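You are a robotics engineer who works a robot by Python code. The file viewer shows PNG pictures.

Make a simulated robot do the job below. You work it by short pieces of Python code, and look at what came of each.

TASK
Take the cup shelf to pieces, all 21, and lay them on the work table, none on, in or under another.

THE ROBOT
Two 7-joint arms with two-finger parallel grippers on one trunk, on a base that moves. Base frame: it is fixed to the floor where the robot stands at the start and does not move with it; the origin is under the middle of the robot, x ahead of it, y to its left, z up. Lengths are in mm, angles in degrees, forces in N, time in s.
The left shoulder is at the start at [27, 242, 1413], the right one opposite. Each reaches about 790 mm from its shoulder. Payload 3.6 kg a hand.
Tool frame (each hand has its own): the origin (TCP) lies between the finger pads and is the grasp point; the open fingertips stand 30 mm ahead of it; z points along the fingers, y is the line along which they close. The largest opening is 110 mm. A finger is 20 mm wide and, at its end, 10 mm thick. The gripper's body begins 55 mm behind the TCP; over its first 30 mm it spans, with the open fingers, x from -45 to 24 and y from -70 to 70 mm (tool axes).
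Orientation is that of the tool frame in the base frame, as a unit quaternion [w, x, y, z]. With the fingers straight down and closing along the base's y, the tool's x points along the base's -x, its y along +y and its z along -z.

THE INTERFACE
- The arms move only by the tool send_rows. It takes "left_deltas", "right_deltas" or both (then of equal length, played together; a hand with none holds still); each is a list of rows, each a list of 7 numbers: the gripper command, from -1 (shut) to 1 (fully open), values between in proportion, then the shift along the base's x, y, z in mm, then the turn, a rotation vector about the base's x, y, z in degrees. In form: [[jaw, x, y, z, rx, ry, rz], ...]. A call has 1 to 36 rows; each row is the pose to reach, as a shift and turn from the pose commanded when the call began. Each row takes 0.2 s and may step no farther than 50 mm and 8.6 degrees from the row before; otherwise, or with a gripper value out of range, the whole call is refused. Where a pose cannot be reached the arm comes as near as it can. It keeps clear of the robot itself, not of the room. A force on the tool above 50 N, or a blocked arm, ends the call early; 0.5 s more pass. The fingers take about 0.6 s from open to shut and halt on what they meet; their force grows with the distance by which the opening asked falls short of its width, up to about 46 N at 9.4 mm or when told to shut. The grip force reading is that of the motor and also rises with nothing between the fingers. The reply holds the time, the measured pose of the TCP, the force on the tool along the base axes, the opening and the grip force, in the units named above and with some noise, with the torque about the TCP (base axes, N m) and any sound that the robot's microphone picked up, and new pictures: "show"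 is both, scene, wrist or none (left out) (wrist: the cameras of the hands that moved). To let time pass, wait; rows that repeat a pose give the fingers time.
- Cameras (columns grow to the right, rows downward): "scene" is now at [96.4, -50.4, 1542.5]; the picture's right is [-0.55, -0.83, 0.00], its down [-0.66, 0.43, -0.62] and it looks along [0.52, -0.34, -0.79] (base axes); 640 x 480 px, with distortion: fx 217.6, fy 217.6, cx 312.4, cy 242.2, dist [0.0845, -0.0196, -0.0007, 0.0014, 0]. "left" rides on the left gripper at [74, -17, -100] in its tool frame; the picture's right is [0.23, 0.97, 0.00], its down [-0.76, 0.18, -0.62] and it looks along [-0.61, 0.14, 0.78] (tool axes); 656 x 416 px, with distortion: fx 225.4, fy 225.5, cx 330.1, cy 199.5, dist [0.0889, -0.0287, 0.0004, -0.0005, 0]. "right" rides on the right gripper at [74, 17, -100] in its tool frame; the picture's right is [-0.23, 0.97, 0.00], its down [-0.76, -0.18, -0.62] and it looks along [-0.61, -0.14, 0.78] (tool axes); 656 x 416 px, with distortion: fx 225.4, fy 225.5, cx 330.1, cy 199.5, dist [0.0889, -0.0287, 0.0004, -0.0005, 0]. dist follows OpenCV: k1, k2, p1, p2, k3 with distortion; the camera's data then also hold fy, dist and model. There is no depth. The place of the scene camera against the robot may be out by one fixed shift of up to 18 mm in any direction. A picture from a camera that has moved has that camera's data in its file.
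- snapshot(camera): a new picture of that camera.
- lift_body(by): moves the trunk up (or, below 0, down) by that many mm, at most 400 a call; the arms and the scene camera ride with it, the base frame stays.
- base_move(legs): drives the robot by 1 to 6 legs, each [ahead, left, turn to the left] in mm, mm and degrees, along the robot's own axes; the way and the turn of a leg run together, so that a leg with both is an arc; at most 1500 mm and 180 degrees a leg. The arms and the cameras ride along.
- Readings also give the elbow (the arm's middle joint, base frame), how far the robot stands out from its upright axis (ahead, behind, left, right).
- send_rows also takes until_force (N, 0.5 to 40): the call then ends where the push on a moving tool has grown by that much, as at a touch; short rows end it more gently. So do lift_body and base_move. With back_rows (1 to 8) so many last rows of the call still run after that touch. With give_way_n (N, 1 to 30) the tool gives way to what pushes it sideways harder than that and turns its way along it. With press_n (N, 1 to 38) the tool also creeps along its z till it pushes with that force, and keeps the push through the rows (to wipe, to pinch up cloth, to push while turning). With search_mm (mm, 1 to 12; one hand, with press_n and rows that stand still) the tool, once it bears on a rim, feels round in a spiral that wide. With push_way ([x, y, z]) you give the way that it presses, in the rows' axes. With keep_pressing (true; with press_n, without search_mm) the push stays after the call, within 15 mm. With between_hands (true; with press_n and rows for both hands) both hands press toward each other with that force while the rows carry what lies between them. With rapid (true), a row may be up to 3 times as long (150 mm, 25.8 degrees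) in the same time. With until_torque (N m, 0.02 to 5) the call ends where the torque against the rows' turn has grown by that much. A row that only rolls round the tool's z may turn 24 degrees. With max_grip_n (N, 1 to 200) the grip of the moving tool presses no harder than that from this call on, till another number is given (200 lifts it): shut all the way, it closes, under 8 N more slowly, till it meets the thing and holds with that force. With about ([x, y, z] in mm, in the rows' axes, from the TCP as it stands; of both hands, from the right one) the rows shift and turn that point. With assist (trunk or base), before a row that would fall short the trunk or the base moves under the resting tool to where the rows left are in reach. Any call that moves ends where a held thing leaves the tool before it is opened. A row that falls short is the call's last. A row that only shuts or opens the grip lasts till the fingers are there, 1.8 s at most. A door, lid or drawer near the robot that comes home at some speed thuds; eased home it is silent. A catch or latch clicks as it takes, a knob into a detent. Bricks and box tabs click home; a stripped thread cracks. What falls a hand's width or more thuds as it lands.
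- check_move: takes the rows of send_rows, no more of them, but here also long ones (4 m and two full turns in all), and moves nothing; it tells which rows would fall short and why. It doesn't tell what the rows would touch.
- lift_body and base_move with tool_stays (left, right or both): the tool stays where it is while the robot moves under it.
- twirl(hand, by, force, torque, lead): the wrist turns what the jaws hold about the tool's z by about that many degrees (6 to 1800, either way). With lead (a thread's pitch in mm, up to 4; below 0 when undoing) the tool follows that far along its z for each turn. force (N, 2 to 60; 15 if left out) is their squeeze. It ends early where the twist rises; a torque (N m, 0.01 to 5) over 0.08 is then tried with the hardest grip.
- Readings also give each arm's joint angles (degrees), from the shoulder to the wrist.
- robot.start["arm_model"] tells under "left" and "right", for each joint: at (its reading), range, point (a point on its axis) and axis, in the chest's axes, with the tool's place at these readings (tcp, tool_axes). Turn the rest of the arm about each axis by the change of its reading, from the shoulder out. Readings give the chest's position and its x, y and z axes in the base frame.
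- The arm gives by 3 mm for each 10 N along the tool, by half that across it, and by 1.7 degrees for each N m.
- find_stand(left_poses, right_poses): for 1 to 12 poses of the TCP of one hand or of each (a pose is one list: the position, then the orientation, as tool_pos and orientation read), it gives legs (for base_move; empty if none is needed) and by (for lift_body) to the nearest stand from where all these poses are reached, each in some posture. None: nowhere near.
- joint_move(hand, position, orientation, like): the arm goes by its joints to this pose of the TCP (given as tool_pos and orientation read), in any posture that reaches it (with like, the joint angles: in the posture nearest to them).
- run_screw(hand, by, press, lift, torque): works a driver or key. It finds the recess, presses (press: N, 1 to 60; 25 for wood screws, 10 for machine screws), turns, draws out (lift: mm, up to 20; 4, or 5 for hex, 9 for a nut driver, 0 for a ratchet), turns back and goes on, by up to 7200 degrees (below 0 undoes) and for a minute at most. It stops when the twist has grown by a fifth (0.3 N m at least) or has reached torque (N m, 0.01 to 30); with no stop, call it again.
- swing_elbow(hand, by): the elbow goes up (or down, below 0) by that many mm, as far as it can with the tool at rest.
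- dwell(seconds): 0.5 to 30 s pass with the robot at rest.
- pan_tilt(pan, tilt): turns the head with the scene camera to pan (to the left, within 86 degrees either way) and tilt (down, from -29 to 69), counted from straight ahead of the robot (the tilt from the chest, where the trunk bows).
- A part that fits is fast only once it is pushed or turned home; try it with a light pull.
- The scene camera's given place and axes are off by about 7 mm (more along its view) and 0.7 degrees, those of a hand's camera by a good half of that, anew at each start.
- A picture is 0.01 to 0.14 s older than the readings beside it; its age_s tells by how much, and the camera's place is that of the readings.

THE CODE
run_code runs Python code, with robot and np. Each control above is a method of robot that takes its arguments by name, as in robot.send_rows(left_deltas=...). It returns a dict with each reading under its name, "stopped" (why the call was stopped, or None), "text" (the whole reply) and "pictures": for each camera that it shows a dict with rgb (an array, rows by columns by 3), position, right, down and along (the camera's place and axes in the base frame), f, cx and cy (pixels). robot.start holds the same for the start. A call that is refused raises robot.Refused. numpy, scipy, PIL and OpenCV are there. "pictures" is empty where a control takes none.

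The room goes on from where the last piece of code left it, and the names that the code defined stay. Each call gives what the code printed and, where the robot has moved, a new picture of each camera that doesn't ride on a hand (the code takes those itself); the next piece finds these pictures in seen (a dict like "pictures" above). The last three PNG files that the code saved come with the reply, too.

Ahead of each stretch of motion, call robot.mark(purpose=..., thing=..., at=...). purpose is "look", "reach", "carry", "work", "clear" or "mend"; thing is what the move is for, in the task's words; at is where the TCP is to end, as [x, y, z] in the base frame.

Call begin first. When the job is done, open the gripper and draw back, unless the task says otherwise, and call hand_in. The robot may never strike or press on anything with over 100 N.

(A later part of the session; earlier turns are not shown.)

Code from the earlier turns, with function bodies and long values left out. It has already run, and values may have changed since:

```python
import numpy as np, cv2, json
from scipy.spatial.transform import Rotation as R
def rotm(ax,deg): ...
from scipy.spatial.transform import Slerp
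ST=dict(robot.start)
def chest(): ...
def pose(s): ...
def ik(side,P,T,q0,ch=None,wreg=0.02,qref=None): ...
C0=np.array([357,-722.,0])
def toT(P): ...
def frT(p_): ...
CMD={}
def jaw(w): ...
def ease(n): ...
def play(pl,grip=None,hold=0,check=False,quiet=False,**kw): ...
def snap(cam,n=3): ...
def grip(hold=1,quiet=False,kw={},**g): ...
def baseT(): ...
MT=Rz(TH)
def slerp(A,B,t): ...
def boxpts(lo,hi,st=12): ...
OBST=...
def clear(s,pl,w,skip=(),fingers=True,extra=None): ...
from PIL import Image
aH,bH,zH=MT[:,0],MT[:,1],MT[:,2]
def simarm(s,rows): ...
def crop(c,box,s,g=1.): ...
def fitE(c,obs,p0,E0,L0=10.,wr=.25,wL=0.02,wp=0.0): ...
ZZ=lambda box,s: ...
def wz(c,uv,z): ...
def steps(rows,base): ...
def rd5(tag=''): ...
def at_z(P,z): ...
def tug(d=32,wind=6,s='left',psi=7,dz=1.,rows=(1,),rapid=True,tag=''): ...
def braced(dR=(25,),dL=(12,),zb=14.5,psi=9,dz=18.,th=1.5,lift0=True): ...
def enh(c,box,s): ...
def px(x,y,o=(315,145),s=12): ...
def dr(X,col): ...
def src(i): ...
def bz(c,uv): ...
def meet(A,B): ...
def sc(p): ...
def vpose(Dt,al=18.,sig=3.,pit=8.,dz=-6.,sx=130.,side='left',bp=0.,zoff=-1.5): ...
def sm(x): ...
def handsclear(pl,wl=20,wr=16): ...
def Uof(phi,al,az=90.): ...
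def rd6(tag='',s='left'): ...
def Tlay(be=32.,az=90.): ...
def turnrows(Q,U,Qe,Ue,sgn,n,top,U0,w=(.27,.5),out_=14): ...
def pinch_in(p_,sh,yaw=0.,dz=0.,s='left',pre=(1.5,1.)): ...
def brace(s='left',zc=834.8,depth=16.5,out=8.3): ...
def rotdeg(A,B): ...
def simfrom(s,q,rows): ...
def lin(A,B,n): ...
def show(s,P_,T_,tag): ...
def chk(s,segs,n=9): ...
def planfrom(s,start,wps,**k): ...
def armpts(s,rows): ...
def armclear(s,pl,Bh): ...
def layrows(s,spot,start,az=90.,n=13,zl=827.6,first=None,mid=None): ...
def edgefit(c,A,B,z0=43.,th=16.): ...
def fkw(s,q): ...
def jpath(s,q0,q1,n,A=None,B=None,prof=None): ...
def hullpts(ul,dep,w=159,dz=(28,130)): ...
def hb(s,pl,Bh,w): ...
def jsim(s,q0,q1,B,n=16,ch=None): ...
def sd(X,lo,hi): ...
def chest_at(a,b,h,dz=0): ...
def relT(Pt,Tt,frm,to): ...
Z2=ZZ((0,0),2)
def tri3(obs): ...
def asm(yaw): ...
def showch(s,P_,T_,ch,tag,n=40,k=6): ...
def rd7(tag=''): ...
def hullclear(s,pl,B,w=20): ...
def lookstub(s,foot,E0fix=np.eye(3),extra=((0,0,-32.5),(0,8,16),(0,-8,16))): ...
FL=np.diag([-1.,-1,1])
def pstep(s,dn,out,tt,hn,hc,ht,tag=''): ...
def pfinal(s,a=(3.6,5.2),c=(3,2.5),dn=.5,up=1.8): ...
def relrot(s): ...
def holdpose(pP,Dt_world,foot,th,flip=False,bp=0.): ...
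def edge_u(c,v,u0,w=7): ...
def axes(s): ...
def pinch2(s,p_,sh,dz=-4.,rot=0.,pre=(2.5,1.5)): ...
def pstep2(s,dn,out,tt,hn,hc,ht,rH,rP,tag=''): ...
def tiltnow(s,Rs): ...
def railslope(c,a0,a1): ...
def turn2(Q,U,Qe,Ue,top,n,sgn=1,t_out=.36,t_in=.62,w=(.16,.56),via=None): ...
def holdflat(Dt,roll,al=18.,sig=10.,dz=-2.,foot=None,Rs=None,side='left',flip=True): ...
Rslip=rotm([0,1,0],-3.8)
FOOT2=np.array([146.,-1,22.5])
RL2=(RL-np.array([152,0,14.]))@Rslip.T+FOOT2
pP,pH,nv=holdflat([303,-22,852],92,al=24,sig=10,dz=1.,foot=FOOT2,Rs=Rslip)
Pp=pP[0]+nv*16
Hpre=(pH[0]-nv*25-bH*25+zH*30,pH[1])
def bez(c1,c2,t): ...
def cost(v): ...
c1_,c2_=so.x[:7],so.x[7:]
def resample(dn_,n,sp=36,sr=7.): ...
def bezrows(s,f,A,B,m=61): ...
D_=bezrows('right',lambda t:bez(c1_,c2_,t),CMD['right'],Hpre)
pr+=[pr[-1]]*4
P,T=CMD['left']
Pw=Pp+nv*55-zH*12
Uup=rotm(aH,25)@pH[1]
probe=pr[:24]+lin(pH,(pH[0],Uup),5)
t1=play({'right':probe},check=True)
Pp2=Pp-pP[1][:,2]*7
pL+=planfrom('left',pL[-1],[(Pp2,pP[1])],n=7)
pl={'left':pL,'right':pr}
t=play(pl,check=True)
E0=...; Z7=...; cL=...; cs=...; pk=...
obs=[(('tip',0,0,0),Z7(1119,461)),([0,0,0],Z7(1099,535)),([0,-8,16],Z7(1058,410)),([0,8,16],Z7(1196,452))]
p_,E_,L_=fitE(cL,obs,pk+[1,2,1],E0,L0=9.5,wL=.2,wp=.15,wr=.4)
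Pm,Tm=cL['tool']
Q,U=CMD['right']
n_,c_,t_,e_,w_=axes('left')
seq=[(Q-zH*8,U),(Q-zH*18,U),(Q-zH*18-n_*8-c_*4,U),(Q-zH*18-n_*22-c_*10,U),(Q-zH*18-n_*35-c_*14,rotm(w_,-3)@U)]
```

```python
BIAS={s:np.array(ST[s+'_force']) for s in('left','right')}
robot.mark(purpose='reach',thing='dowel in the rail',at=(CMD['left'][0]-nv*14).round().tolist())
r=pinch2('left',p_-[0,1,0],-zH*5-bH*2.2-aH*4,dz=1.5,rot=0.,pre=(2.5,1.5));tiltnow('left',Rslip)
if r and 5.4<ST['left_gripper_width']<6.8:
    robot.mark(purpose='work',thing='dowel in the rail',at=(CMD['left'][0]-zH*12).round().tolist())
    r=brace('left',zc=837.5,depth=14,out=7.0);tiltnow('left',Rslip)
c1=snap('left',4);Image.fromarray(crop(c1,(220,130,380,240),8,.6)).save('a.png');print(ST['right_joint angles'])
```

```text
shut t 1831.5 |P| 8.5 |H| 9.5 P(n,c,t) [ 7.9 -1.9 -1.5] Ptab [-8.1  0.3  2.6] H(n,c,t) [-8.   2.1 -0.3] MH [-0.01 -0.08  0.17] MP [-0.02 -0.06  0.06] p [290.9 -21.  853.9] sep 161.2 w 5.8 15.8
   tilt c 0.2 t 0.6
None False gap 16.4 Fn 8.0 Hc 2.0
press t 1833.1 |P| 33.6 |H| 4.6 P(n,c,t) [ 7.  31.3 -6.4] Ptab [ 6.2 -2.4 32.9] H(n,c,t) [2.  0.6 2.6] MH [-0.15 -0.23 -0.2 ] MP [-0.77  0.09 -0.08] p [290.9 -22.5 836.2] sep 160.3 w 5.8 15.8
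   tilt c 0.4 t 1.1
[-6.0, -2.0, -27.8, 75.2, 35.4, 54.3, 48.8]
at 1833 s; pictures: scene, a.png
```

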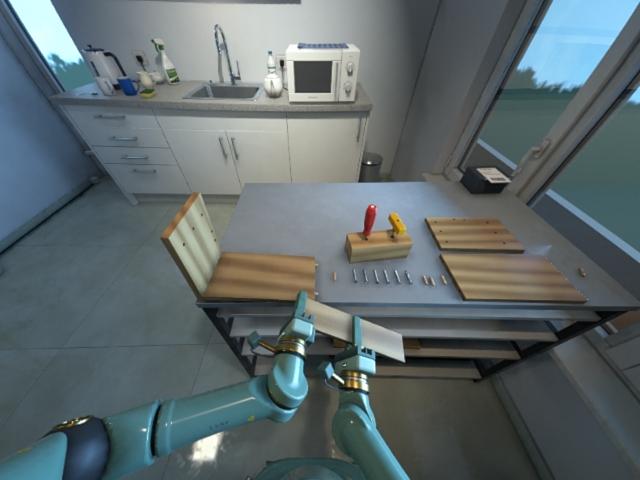

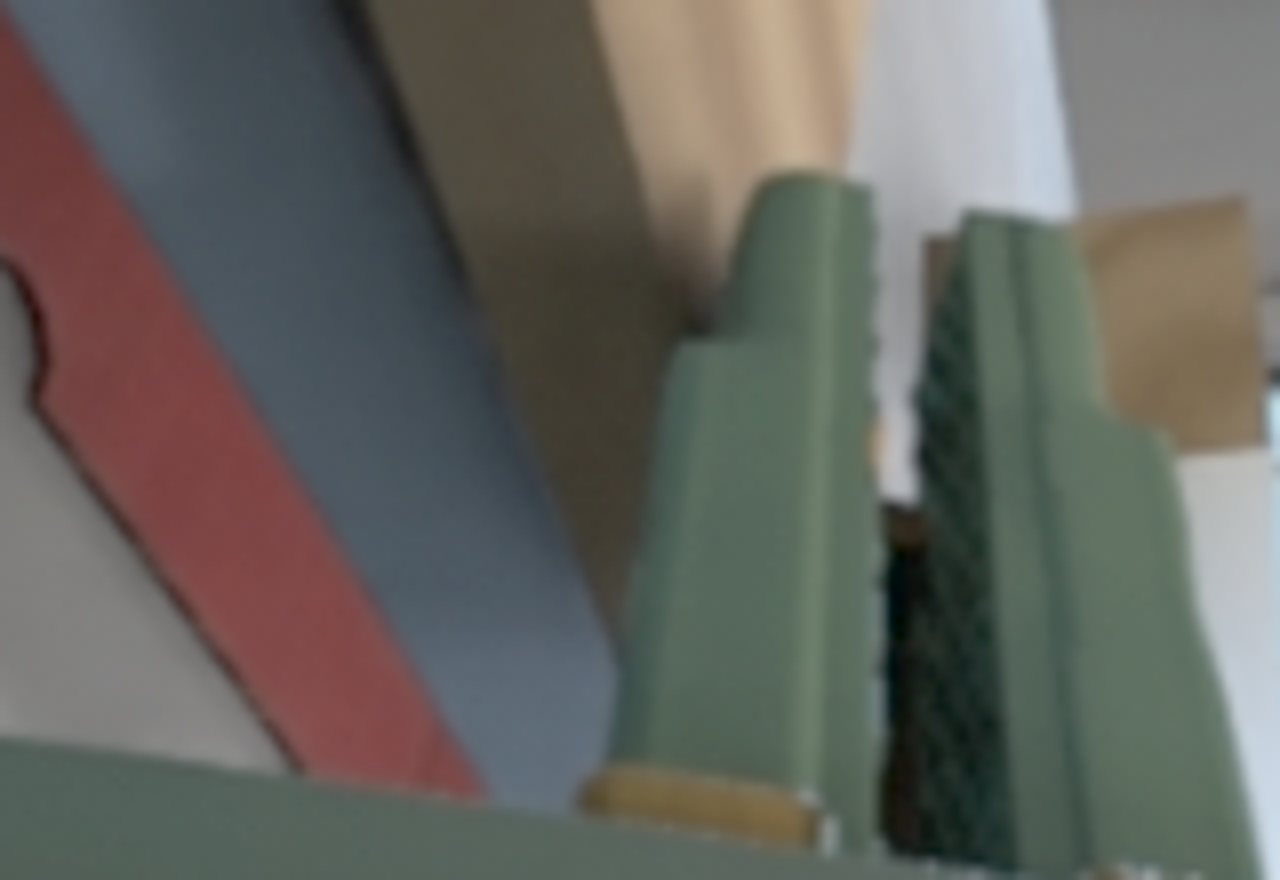

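```python
r=pstep2('left',5.0,1.5,.5,13,4.2,0,-1.4,.4,'B');tiltnow('left',Rslip)
c2=snap('left',4);Image.fromarray(np.vstack([crop(c,(220,170,380,235),8,.6) for c in(c1,c2)])).save('a.png')
```

```text
B t 1833.6 |P| 44.6 |H| 26.3 P(n,c,t) [ 5.9 42.7 -7.3] Ptab [12.2 -2.8 42.8] H(n,c,t) [26.6  5.7  5.5] MH [-0.3  -0.34  0.57] MP [-1.16  0.51  0.08] p [290.  -23.1 834.1] sep 160.0 w 5.8 15.8
   tilt c 0.2 t 1.4
at 1834 s; pictures: scene, a.png
```

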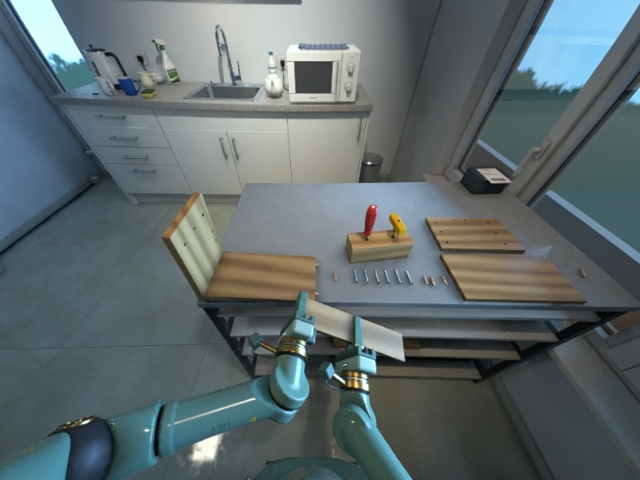

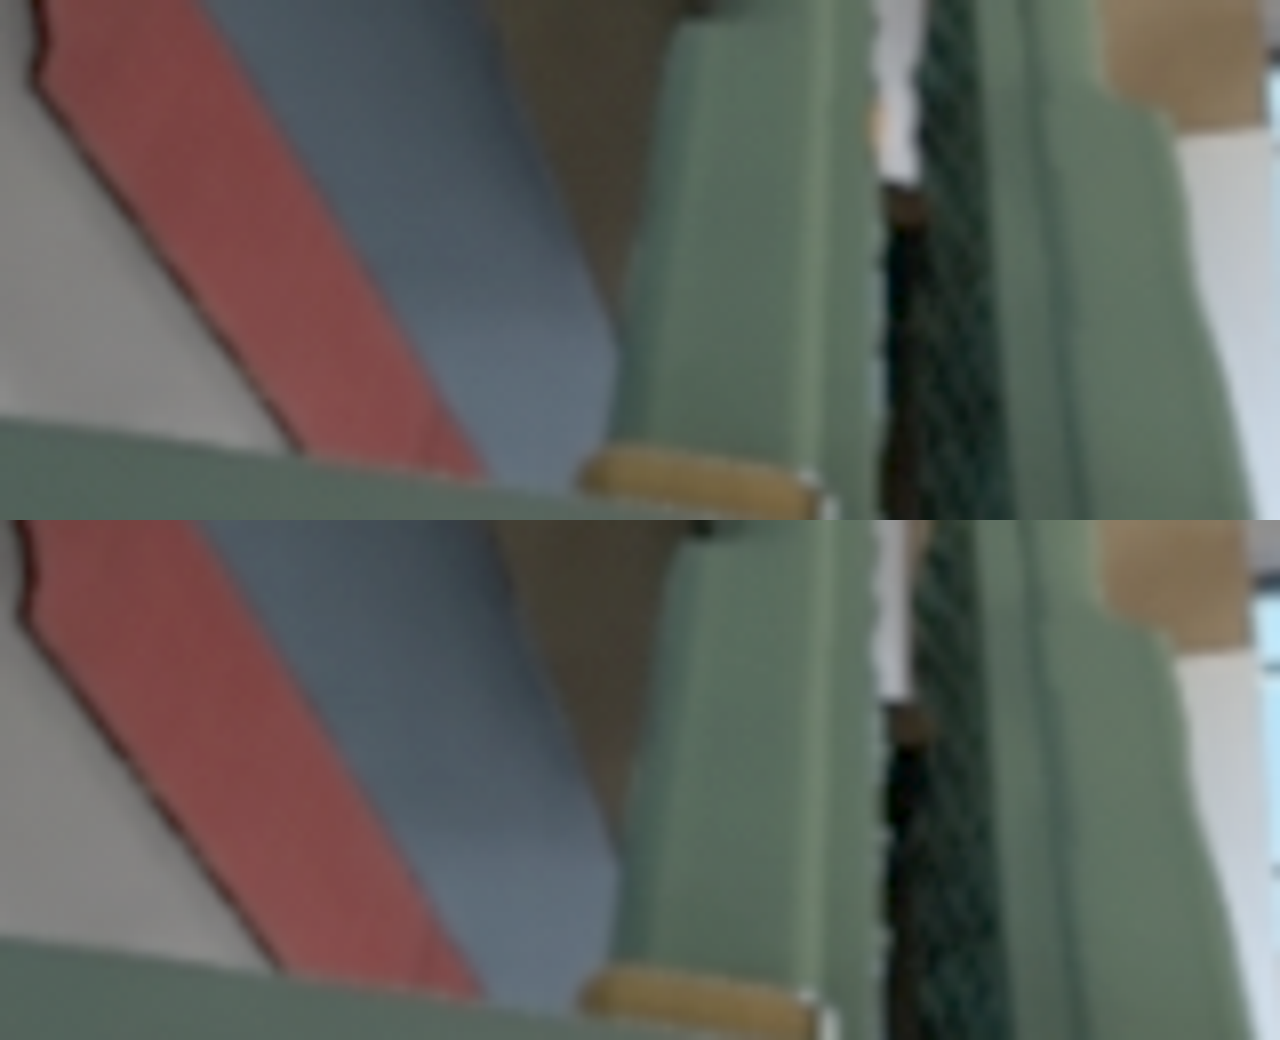

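```python
r=pstep2('left',1.1,2.3,.8,6.0,2.2,2.0,-.7,.2,'B2');tiltnow('left',Rslip)
c3=snap('left',4);Image.fromarray(np.vstack([crop(c,(220,170,380,235),8,.6) for c in(c2,c3)])).save('a.png')
```

```text
B2 t 1834.2 |P| 44.3 |H| 40.8 P(n,c,t) [-3.1 43.3 -2. ] Ptab [21.2  1.  38.9] H(n,c,t) [41.8  6.5  2.8] MH [-0.1  -0.25  0.81] MP [-1.46  1.09  0.08] p [290.5 -23.5 833.8] sep 161.9 w 5.8 15.8
   tilt c -0.2 t 1.1
at 1834 s; pictures: scene, a.png
```

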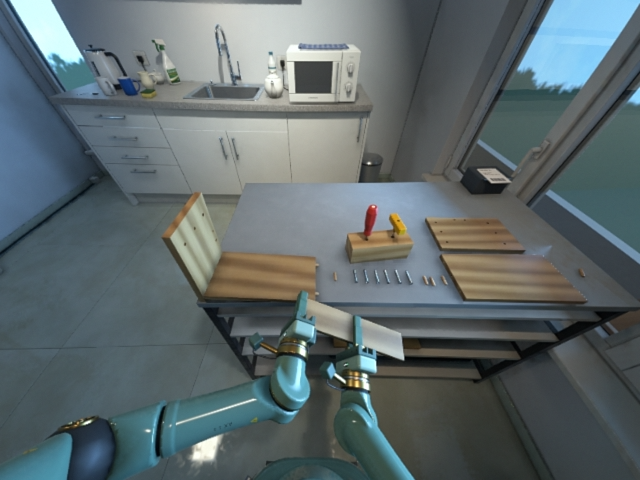

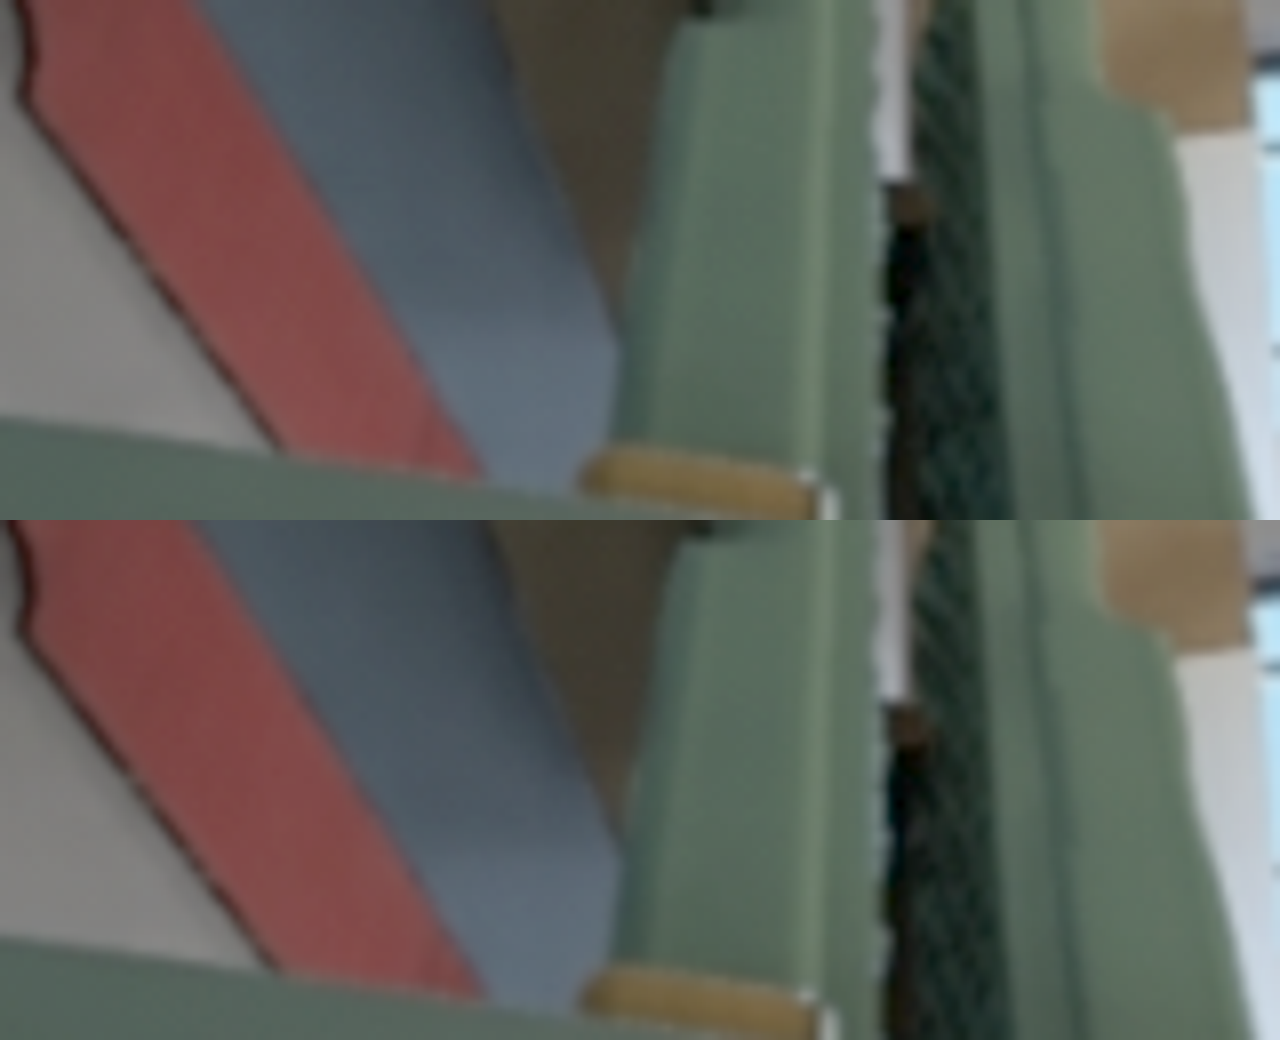

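```python
P,T=CMD['left'];Q,U=CMD['right'];n_,c_,t_,e_,w_=axes('left')
r=play({'left':[(P-zH*1.4+e_*.2,T),(P-zH*1.45+e_*.2,T)],'right':[(Q-c_*2.0,rotm(w_,-.2)@U),(Q-c_*2.2-n_*1.5,rotm(w_,-.3)@U)]},quiet=True);print(r['stopped']);rd6('B3','left');tiltnow('left',Rslip);c4=snap('left',3)
Image.fromarray(np.vstack([crop(c,(220,170,380,235),8,.6) for c in(c3,c4)])).save('a.png')
```

```text
None
B3 t 1835.1 |P| 46.0 |H| 40.2 P(n,c,t) [-0.4 44.9 -5.3] Ptab [19.1 -1.7 41.8] H(n,c,t) [40.9  8.3  3.5] MH [-0.07 -0.31  1.02] MP [-1.52  1.03  0.07] p [291.4 -22.6 835.7] sep 162.3 w 5.8 15.8
   tilt c -0.3 t 1.5
at 1835 s; pictures: scene, a.png
```

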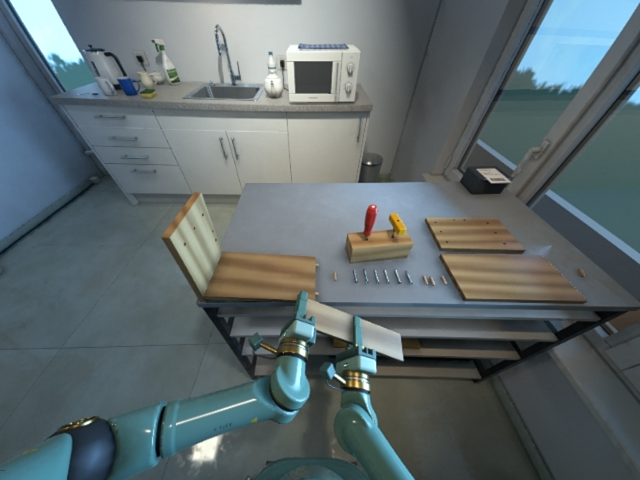

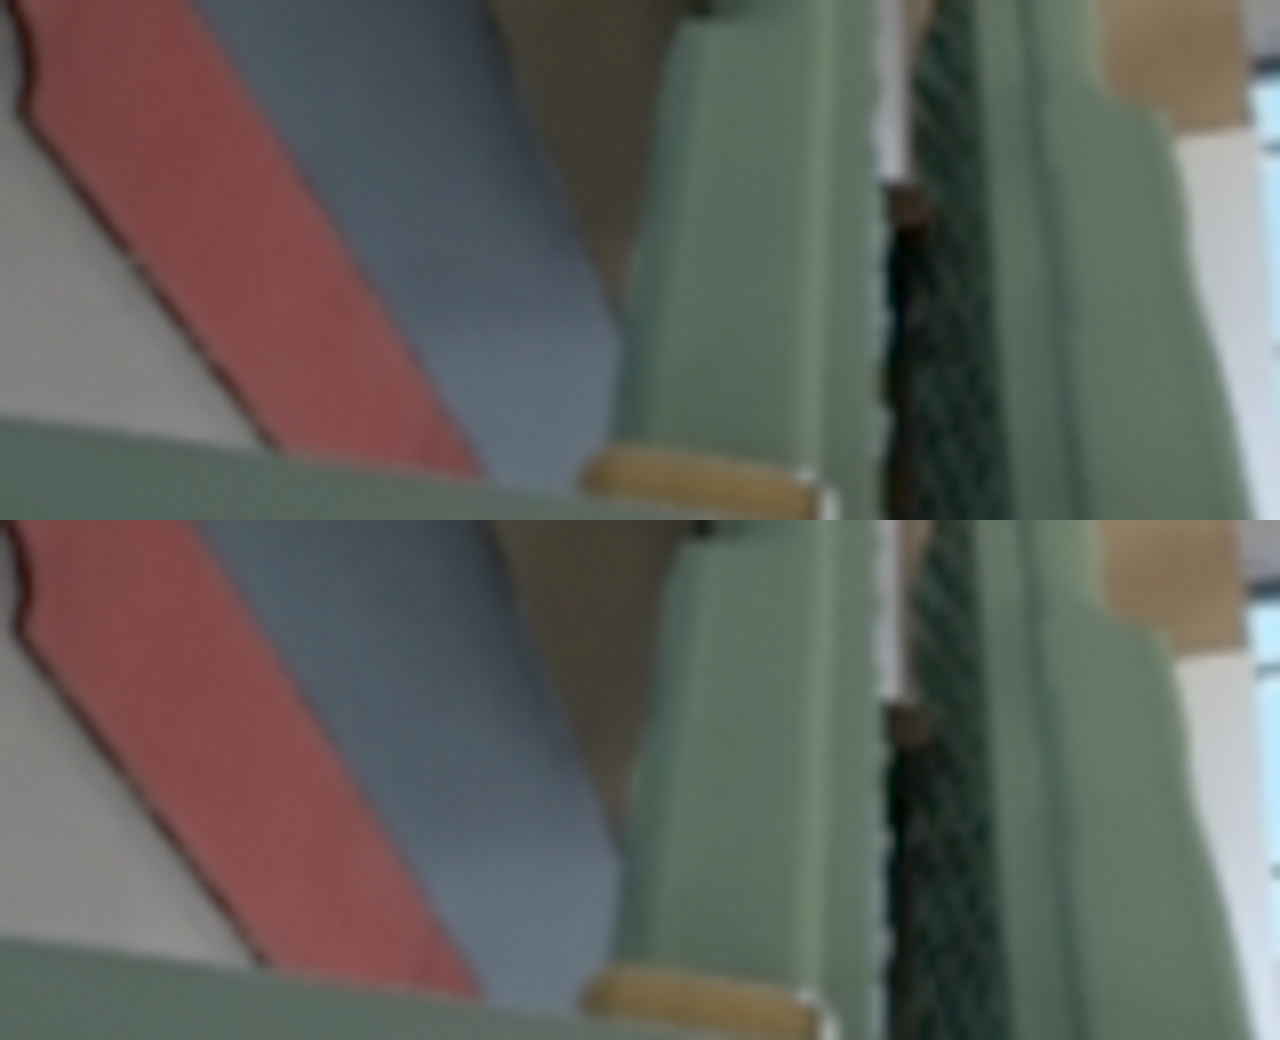

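```python
Q,U=CMD['right']
r=play({'right':[(Q-c_*.6-n_*2.2,U)]},quiet=True);print(r['stopped']);rd6('B4','left');c5=snap('left',3)
Image.fromarray(np.vstack([crop(c,(220,170,380,235),8,.6) for c in(c4,c5)])).save('a.png')
```

```text
None
B4 t 1836.3 |P| 46.8 |H| 2.5 P(n,c,t) [ 7.  44.9 -6.6] Ptab [12.3 -1.8 45.1] H(n,c,t) [ 1.5  0.6 -1.1] MH [-0.02 -0.03 -0.01] MP [-1.31  0.19 -0.28] p [290.1 -21.3 833.8] sep 183.7 w 5.8 15.8
at 1836 s; pictures: scene, a.png
```

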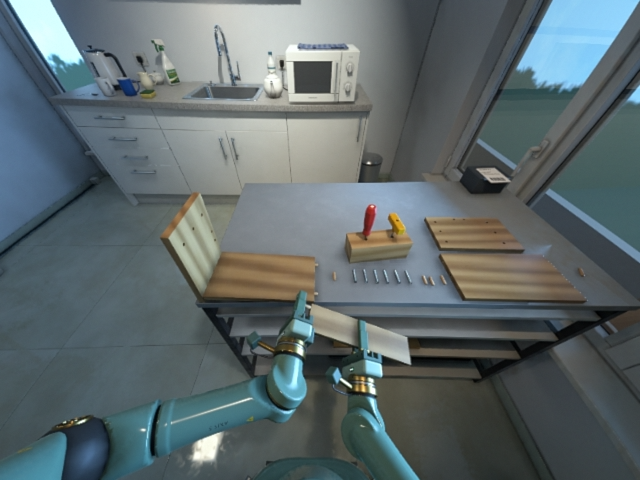

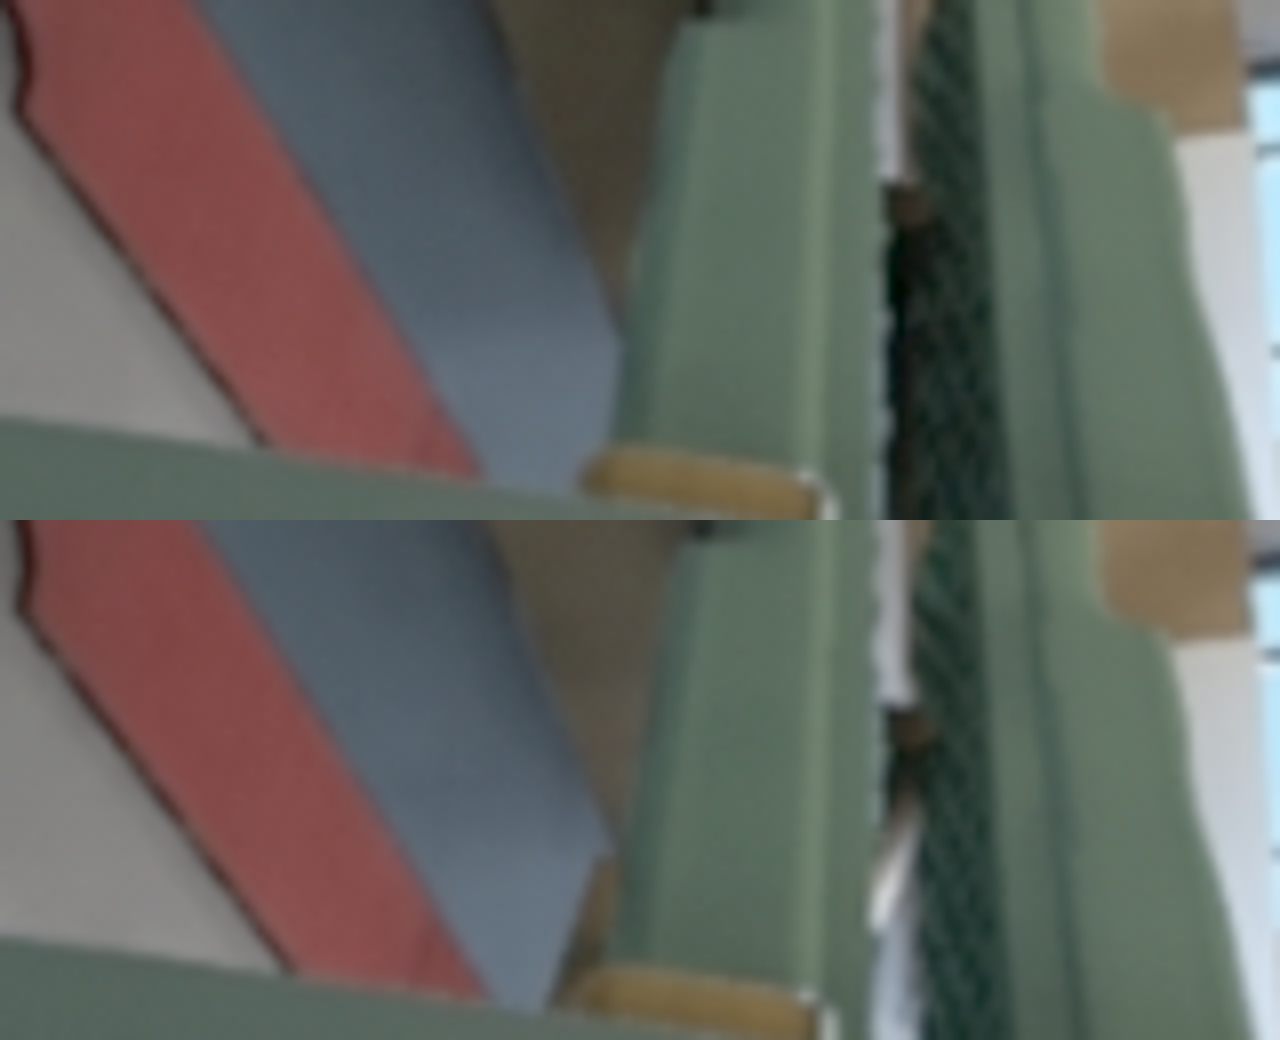

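```python
cr=snap('right',5);railslope(cr,219,292)
RB=(boxpts([-149,-8,-34.5],[149,8,34.5],10))@Rslip.T+np.array([-3,0,-5.])
P,T=CMD['left'];Q,U=CMD['right'];n_,c_,t_,e_,w_=axes('left')
azd=28.;dvec=MT@np.array([np.cos(np.radians(azd)),np.sin(np.radians(azd)),0])
Upiece=Uof(0,0,azd+90)@FL;UHo=Upiece@Rslip.T;Cc=frT([465,-15,925]);QHo=Cc-UHo@np.array([-3,0,-5.])
psi=42.;TW=Tlay(90-psi,azd);PW=Cc-dvec*(66+16)+zH*22.5
print(toT(QHo).round(),toT(PW).round(),handsclear({'left':[(PW,TW)],'right':[(QHo,UHo)]},90,16))
pL,gL=layrows('left',(413,56),(P+zH*20-e_*2,T),n=14,zl=828.,first=P+zH*47-e_*2,mid=frT([388,38,874]));pL=[(P+zH*3,T),(P+zH*9-e_*1,T),(P+zH*17-e_*2,T)]+pL;gL=[-1]*3+gL
Whov=(PW-TW[:,2]*62,TW)
up=planfrom('left',pL[-1],[(frT([385,5,905]),slerp(pL[-1][1],TW,.25)),(frT([335,-75,975]),slerp(pL[-1][1],TW,.8)),Whov],n=14)
Uaway=slerp(U,UHo,.6);Qaway=frT([690,-90,880])
pr=planfrom('right',(Q,U),[(Q-n_*22,U),(frT([570,-85,805]),slerp(U,Uaway,.4)),(Qaway,Uaway)],n=14);pr+=[pr[-1]]*(len(pL)-14+4)
pr+=planfrom('right',pr[-1],[(QHo+aH*70-zH*8,UHo),(QHo,UHo)],n=13)
pL2=pL+up+[up[-1]]*3;gL2=gL+[jaw(18+74*min(1,i/10)) for i in range(17)]
pl={'left':pL2,'right':pr};print(len(pL2),len(pr),steps(pL2,(P,T)),steps(pr,(Q,U)),play(pl,check=True))
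print(hullclear('left',pl,RB,40),handsclear(pl),clear('right',pr,16,extra=RB),clear('left',pL2[4:24],14),armclear('left',pl,RB))
print(simarm('left',pL2)[-1][0].round(),simarm('right',pr)[-1][0].round())
```

```text
slope 1.22 deg, z0 -39.4 res 1.77
[460. -12. 925.] [393. -53. 948.] [28]
40 40 (27, np.float64(6.4)) (25, np.float64(2.8)) every row is in reach
[4, 15, 32, 52, 73, 80, 84, 88, 90, 92, 97, 101, 98, 90, 84, 84, 82, 82, 82, 82, 82, 83, 80, 81, 86, 102, 116, 126, 129, 119, 102, 85, 74, 63, 52, 42, 36, 34, 32, 32] [50, 66, 84, 107, 133, 147, 157, 170, 181, 194, 207, 217, 219, 211, 199, 194, 193, 193, 193, 193, 193, 193, 193, 197, 209, 224, 236, 246, 244, 237, 228, 214, 203, 182, 154, 129, 106, 87, 77, 74] {'table': (9, 0), 'board2': (10, 0), 'shelves': (24, 0)} {'table': (3, 16), 'screws': (5, 16), 'board2': (16, 12), 'shelves': (25, 16)} [90, 96, 101, 107, 119, 120, 120, 121, 124, 129, 132, 131, 122, 105, 87, 79, 78, 78, 78, 78, 78, 79, 82, 88, 105, 134, 167, 192, 207, 215, 223, 229, 235, 230, 219, 207, 193, 181, 173, 171]
[  74.   29.  -83.  123.   69.  -72. -126.] [ -1.  28. -23. 113.  45.  -5.  69.]
at 1836 s; pictures: scene
```

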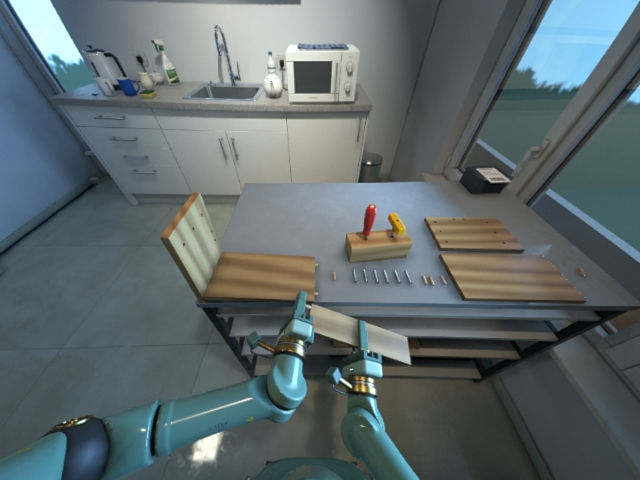

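```python
Z6=ZZ((240,240),6);print((wz(cs,Z6(570,220),805)+[6.5,6,0]).round(1),(wz(cs,Z6(693,220),805)+[6.5,6,0]).round(1))
pL,gL=layrows('left',(417,56),(P+zH*20-e_*2,T),n=14,zl=828.,first=P+zH*47-e_*2,mid=frT([391,38,874]));pL=[(P+zH*3,T),(P+zH*9-e_*1,T),(P+zH*17-e_*2,T)]+pL;gL=[-1]*3+gL
up=planfrom('left',pL[-1],[(frT([388,5,905]),slerp(pL[-1][1],TW,.25)),(frT([335,-75,975]),slerp(pL[-1][1],TW,.8)),Whov],n=14)
pL2=pL+up+[up[-1]]*3;k=23
robot.mark(purpose='carry',thing='dowel',at=frT([417,56,828]).round().tolist())
r=play({'left':pL2[:k],'right':pr[:k]},grip={'left':gL2[:k]},quiet=True);print(r['stopped'],'short' in r['text'],[l for l in r['text'].split('\n') if 'sound' in l])
if not r['stopped'] and 'short' not in r['text']:
    robot.mark(purpose='reach',thing='rail',at=PW.round().tolist())
    r=play({'left':pL2[k:],'right':pr[k:]},grip={'left':gL2[k:]},quiet=True);print(r['stopped'],'short' in r['text'],ST['right_joint angles'],ST['left_joint angles'])
rd7();cl=snap('left',5);cs=snap('scene',4)
Image.fromarray(crop(cl,(0,0,656,416),2,.8)).save('l.png');Image.fromarray(crop(cs,(240,200,480,380),5,.8)).save('s.png')
```

```text
[389.5  86.3 805. ] [452.1  87.1 805. ]
None False []
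None False [-1.6, 28.1, -22.9, 113.7, 48.5, -4.5, 65.9] [73.5, 27.6, -82.7, 122.7, 67.7, -73.0, -124.5]
 1846.2 R [ 0.9 -0.5 -2.1] [ 0.    0.   -0.03] L [0.7 0.3 0.1] [-0.01 -0.01 -0.02] pR [460.2 -14.4 924.1] pL [358.  -72.6 991.2] w 92.2 15.8
at 1846 s; pictures: scene, l.png, s.png
```

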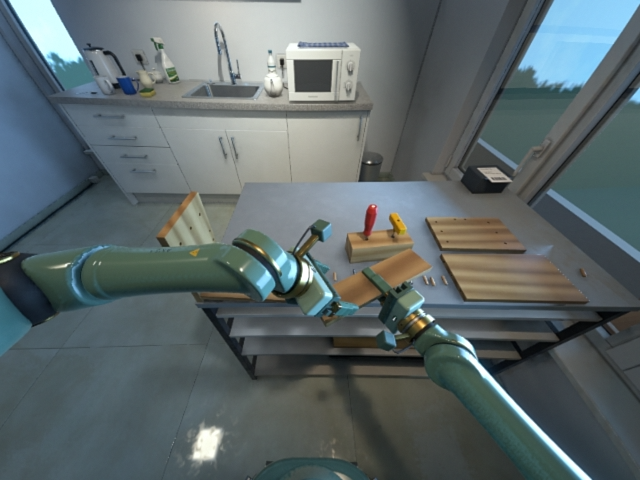

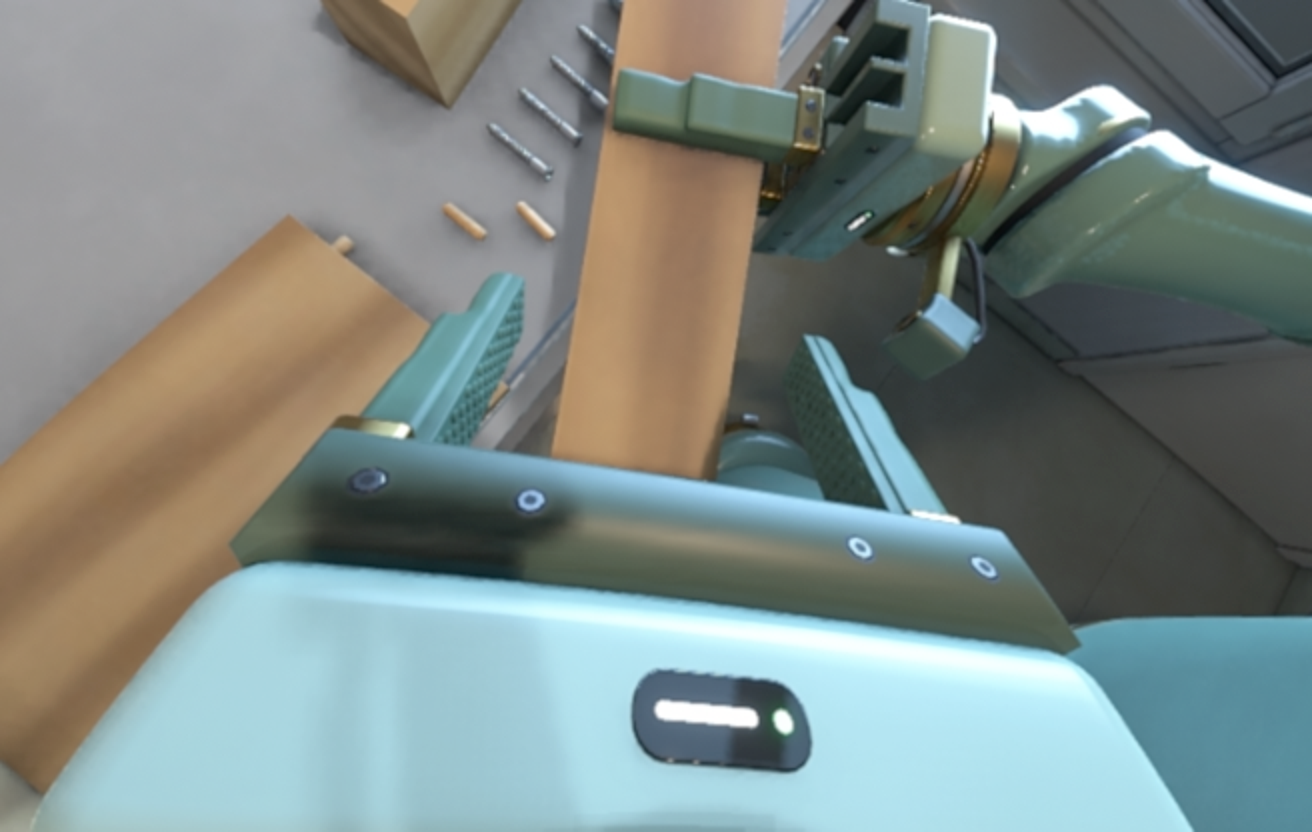

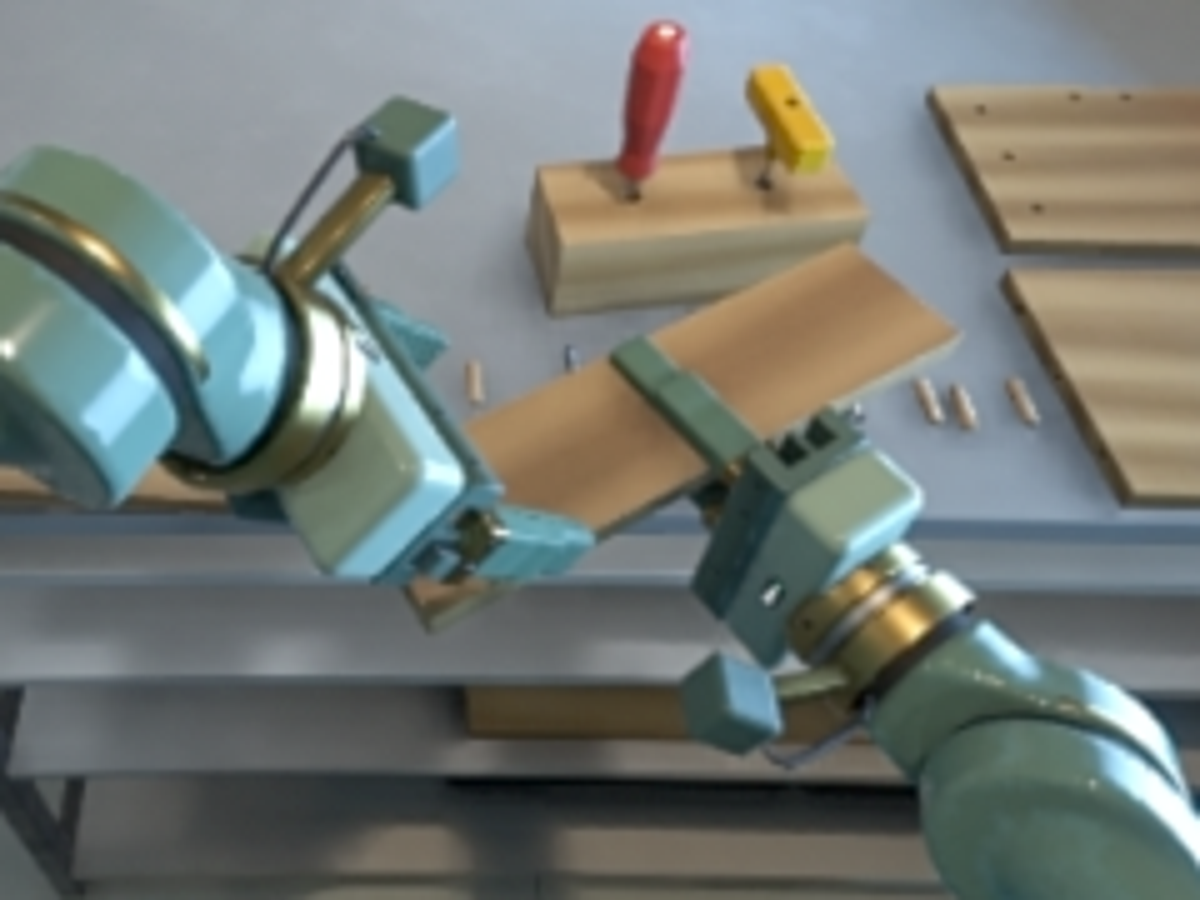

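```python
Qm,Um=pose('right');ztop=toT(Qm)[2]+8
perp=np.cross(zH,dvec)
A_=np.array([frT(wz(cl,Z2(*u),ztop)) for u in((625,2),(592,200),(555,440))]);B_=np.array([frT(wz(cl,Z2(*u),ztop)) for u in((787,2),(756,205),(722,410))])
for X in(A_,B_): print(((X-PW)@dvec).round(),((X-PW)@perp).round(1))
fa=np.polyfit((A_-PW)@dvec,(A_-PW)@perp,1);fb=np.polyfit((B_-PW)@dvec,(B_-PW)@perp,1);yaw=np.degrees((fa[0]+fb[0])/2);off=(np.polyval(fa,15)+np.polyval(fb,15))/2;print(yaw,off)
print([((frT(wz(cl,Z2(*u),805))-C0)@MT).round(1).tolist() for u in((465,220),(536,220))])
print('block',[wz(cl,Z2(*u),801).round(1).tolist() for u in((449,107),(325,12))])
```

```text
[123.  40. -60.] [33.3 33.  30.3]
[143.  54. -36.] [-34.5 -36.3 -36.5]
0.8018658189948435 -2.168715847006027
[[392.6, 84.3, 805.0], [423.1, 51.2, 805.0]]
block [[445.5, 138.6, 801.0], [441.0, 226.7, 801.0]]
at 1846 s; pictures: none, as the robot has not moved
```

```python
TW2=rotm(zH,.7)@TW;PW2=PW+perp*-.8;PW2[2]=Qm[2]+24.3
pL=planfrom('left',CMD['left'],[(PW2,TW2)],n=6)
robot.mark(purpose='reach',thing='rail',at=PW2.round().tolist())
r=play({'left':pL},grip={'left':[jaw(92)]*4+[jaw(86),jaw(78)]},quiet=True);print(r['stopped'],'short' in r['text'])
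r=grip(left=-1,quiet=True);rd7()
cl=snap('left',4);Image.fromarray(crop(cl,(200,60,480,270),4,.8)).save('l.png');cr=snap('right',3);Image.fromarray(crop(cr,(100,0,560,270),3,.8)).save('r.png')
```

```text
None False
 1848.7 R [-1.5  1.8 -1.8] [-0.3  -0.15 -0.51] L [ 1.3 -1.6 -0.1] [0.21 0.16 0.29] pR [461.  -14.2 922.9] pL [395.2 -53.6 946.4] w 69.8 15.8
at 1849 s; pictures: scene, l.png, r.png
```

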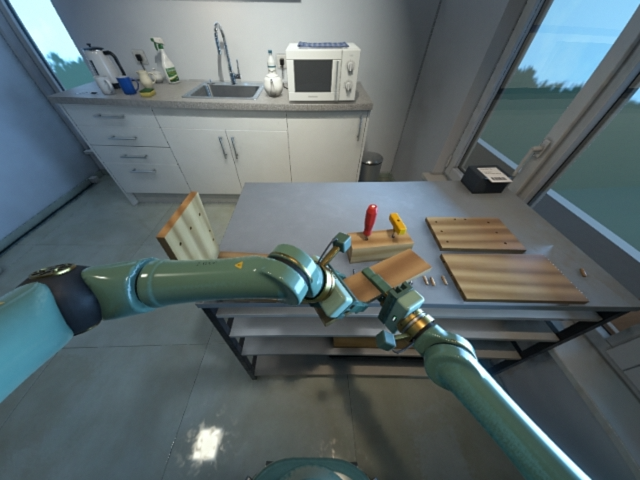

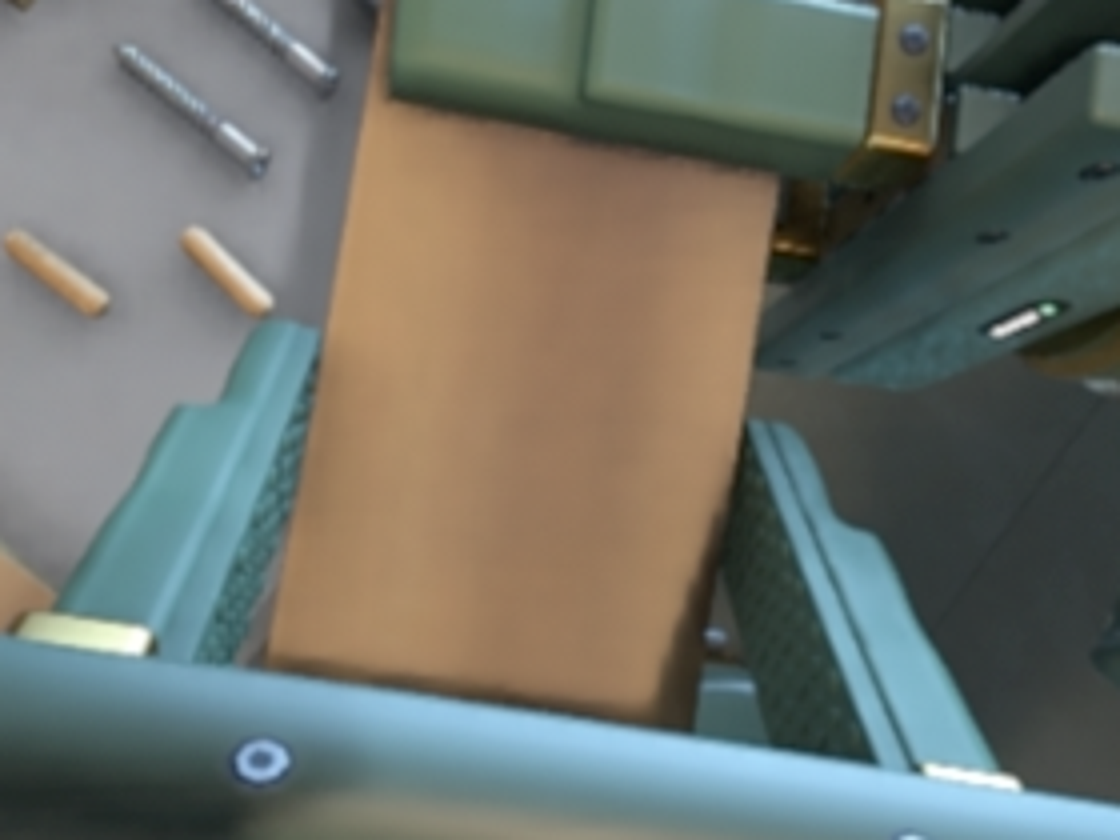

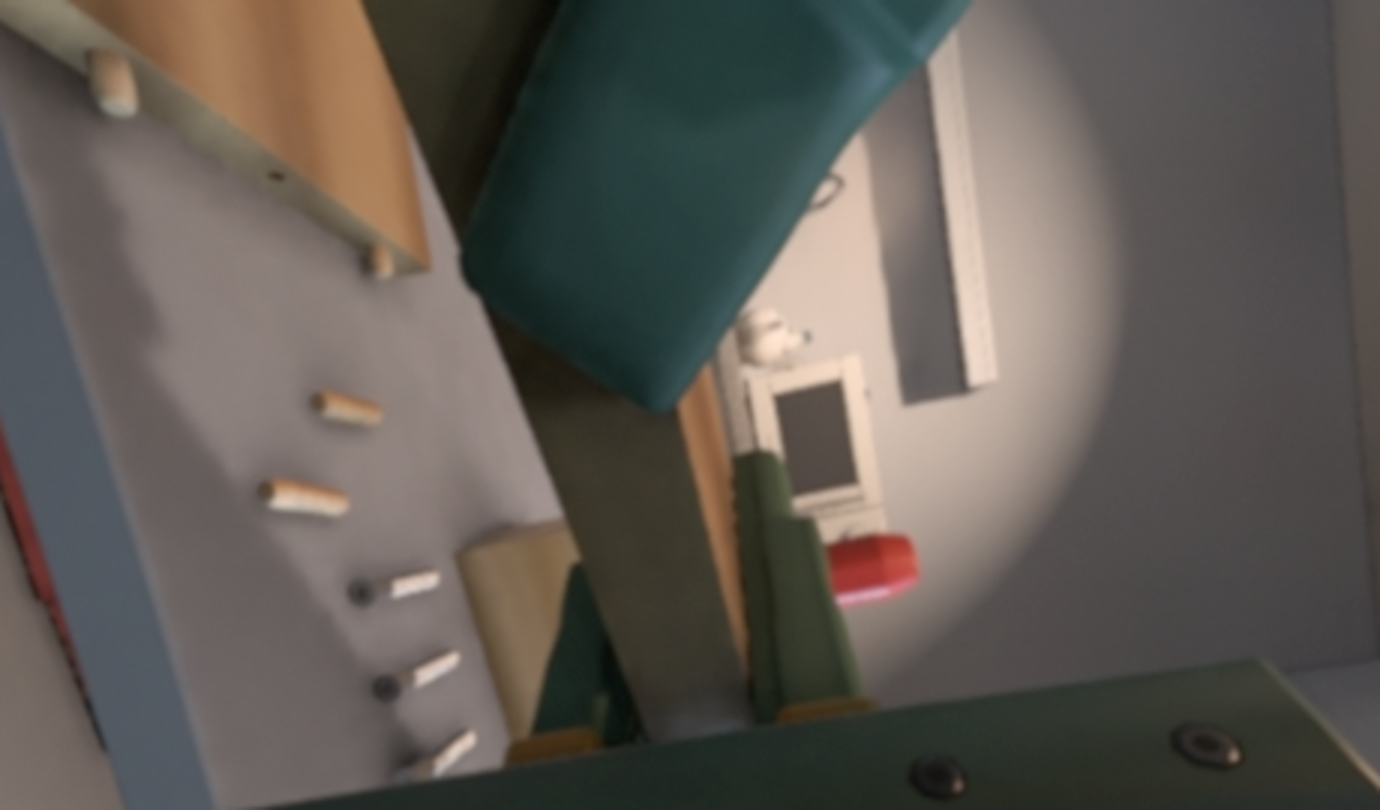

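```python
Pm,Tm=pose('left');Qm,Um=pose('right')
RW=((RB@Um.T+Qm)-Pm)@Tm      # rail in the left tool frame
print(RW.min(0).round(),RW.max(0).round())
OBST['block']=([440,138,801],[640,240,866]);OBST['dowel2']=([385,35,801],[430,100,809])
TLay=Tlay(90-psi,90);PLay=frT([350,252,833.5])
c_,A_=chest()
for st in((360,-450,78),(380,-445,78),(420,-440,85),(330,-440,72)):
    ch=chest_at(*st);q,e=ik('left',PLay,TLay,np.array([60,10,-70,60,0,-80,-70.]),ch);print(st,q.round(),round(e,1))
print(robot.find_stand(left_poses=[list(PLay)+list(np.roll(R.from_matrix(TLay).as_quat(),1))])['text'][:200])
st=[365,-445,78]
Pw,Tw=relT([345,150,885],TLay,baseT(),st);print(toT(Pw))
P,T=CMD['left'];Q,U=CMD['right']
Qr=frT([520,-110,900]);Ur=Tlay(15,100)
pr=[(Q,U),(Q,U)]+planfrom('right',(Q,U),[(Q-U[:,2]*72,U),(Q-U[:,2]*95+aH*25,slerp(U,Ur,.15)),(Qr,Ur)],n=20)
pL=[(P,T)]*7+planfrom('left',(P,T),[(frT([320,-45,950]),slerp(T,Tw,.45)),(frT([230,30,930]),slerp(T,Tw,.95)),(Pw,Tw)],n=15)
pl={'left':pL,'right':pr};print(steps(pL,(P,T)),steps(pr,(Q,U)),play(pl,check=True));print(hullclear('right',pl,RW,30),handsclear(pl,70,30),clear('left',pL,70,extra=RW),clear('right',pr,30));print(simarm('right',pr)[-1][0].round())
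```

```text
[-72. -34. -36.] [159.  38. 178.]
(360, -450, 78) [ 60.  11. -65.  53.  32. -66. -99.] 0.0
(380, -445, 78) [ 59.  16. -65.  58.  34. -67. -98.] 0.0
(420, -440, 85) [  61.   11.  -67.   53.   34.  -61. -105.] 0.0
(330, -440, 72) [ 57.  18. -63.  62.  33. -73. -91.] 0.0
legs: [[75.0, 0.0, 0.0]]
by: -200.0
[177.19  98.2  885.  ]
(36, np.float64(7.2)) (29, np.float64(6.8)) every row is in reach
[7, 7, 7, 7, 7, 7, 21, 36, 50, 69, 91, 113, 137, 160, 181, 197, 207, 221, 245, 270, 287, 292] [31, 31, 33, 41, 44, 47, 61, 73, 80, 89, 101, 116, 133, 150, 168, 182, 193, 207, 224, 243, 256, 260] {'driver': (20, 11), 'board2': (33, 21)} {}
[-29. -20.   9. 133.  57. -40. 130.]
at 1849 s; pictures: scene
```

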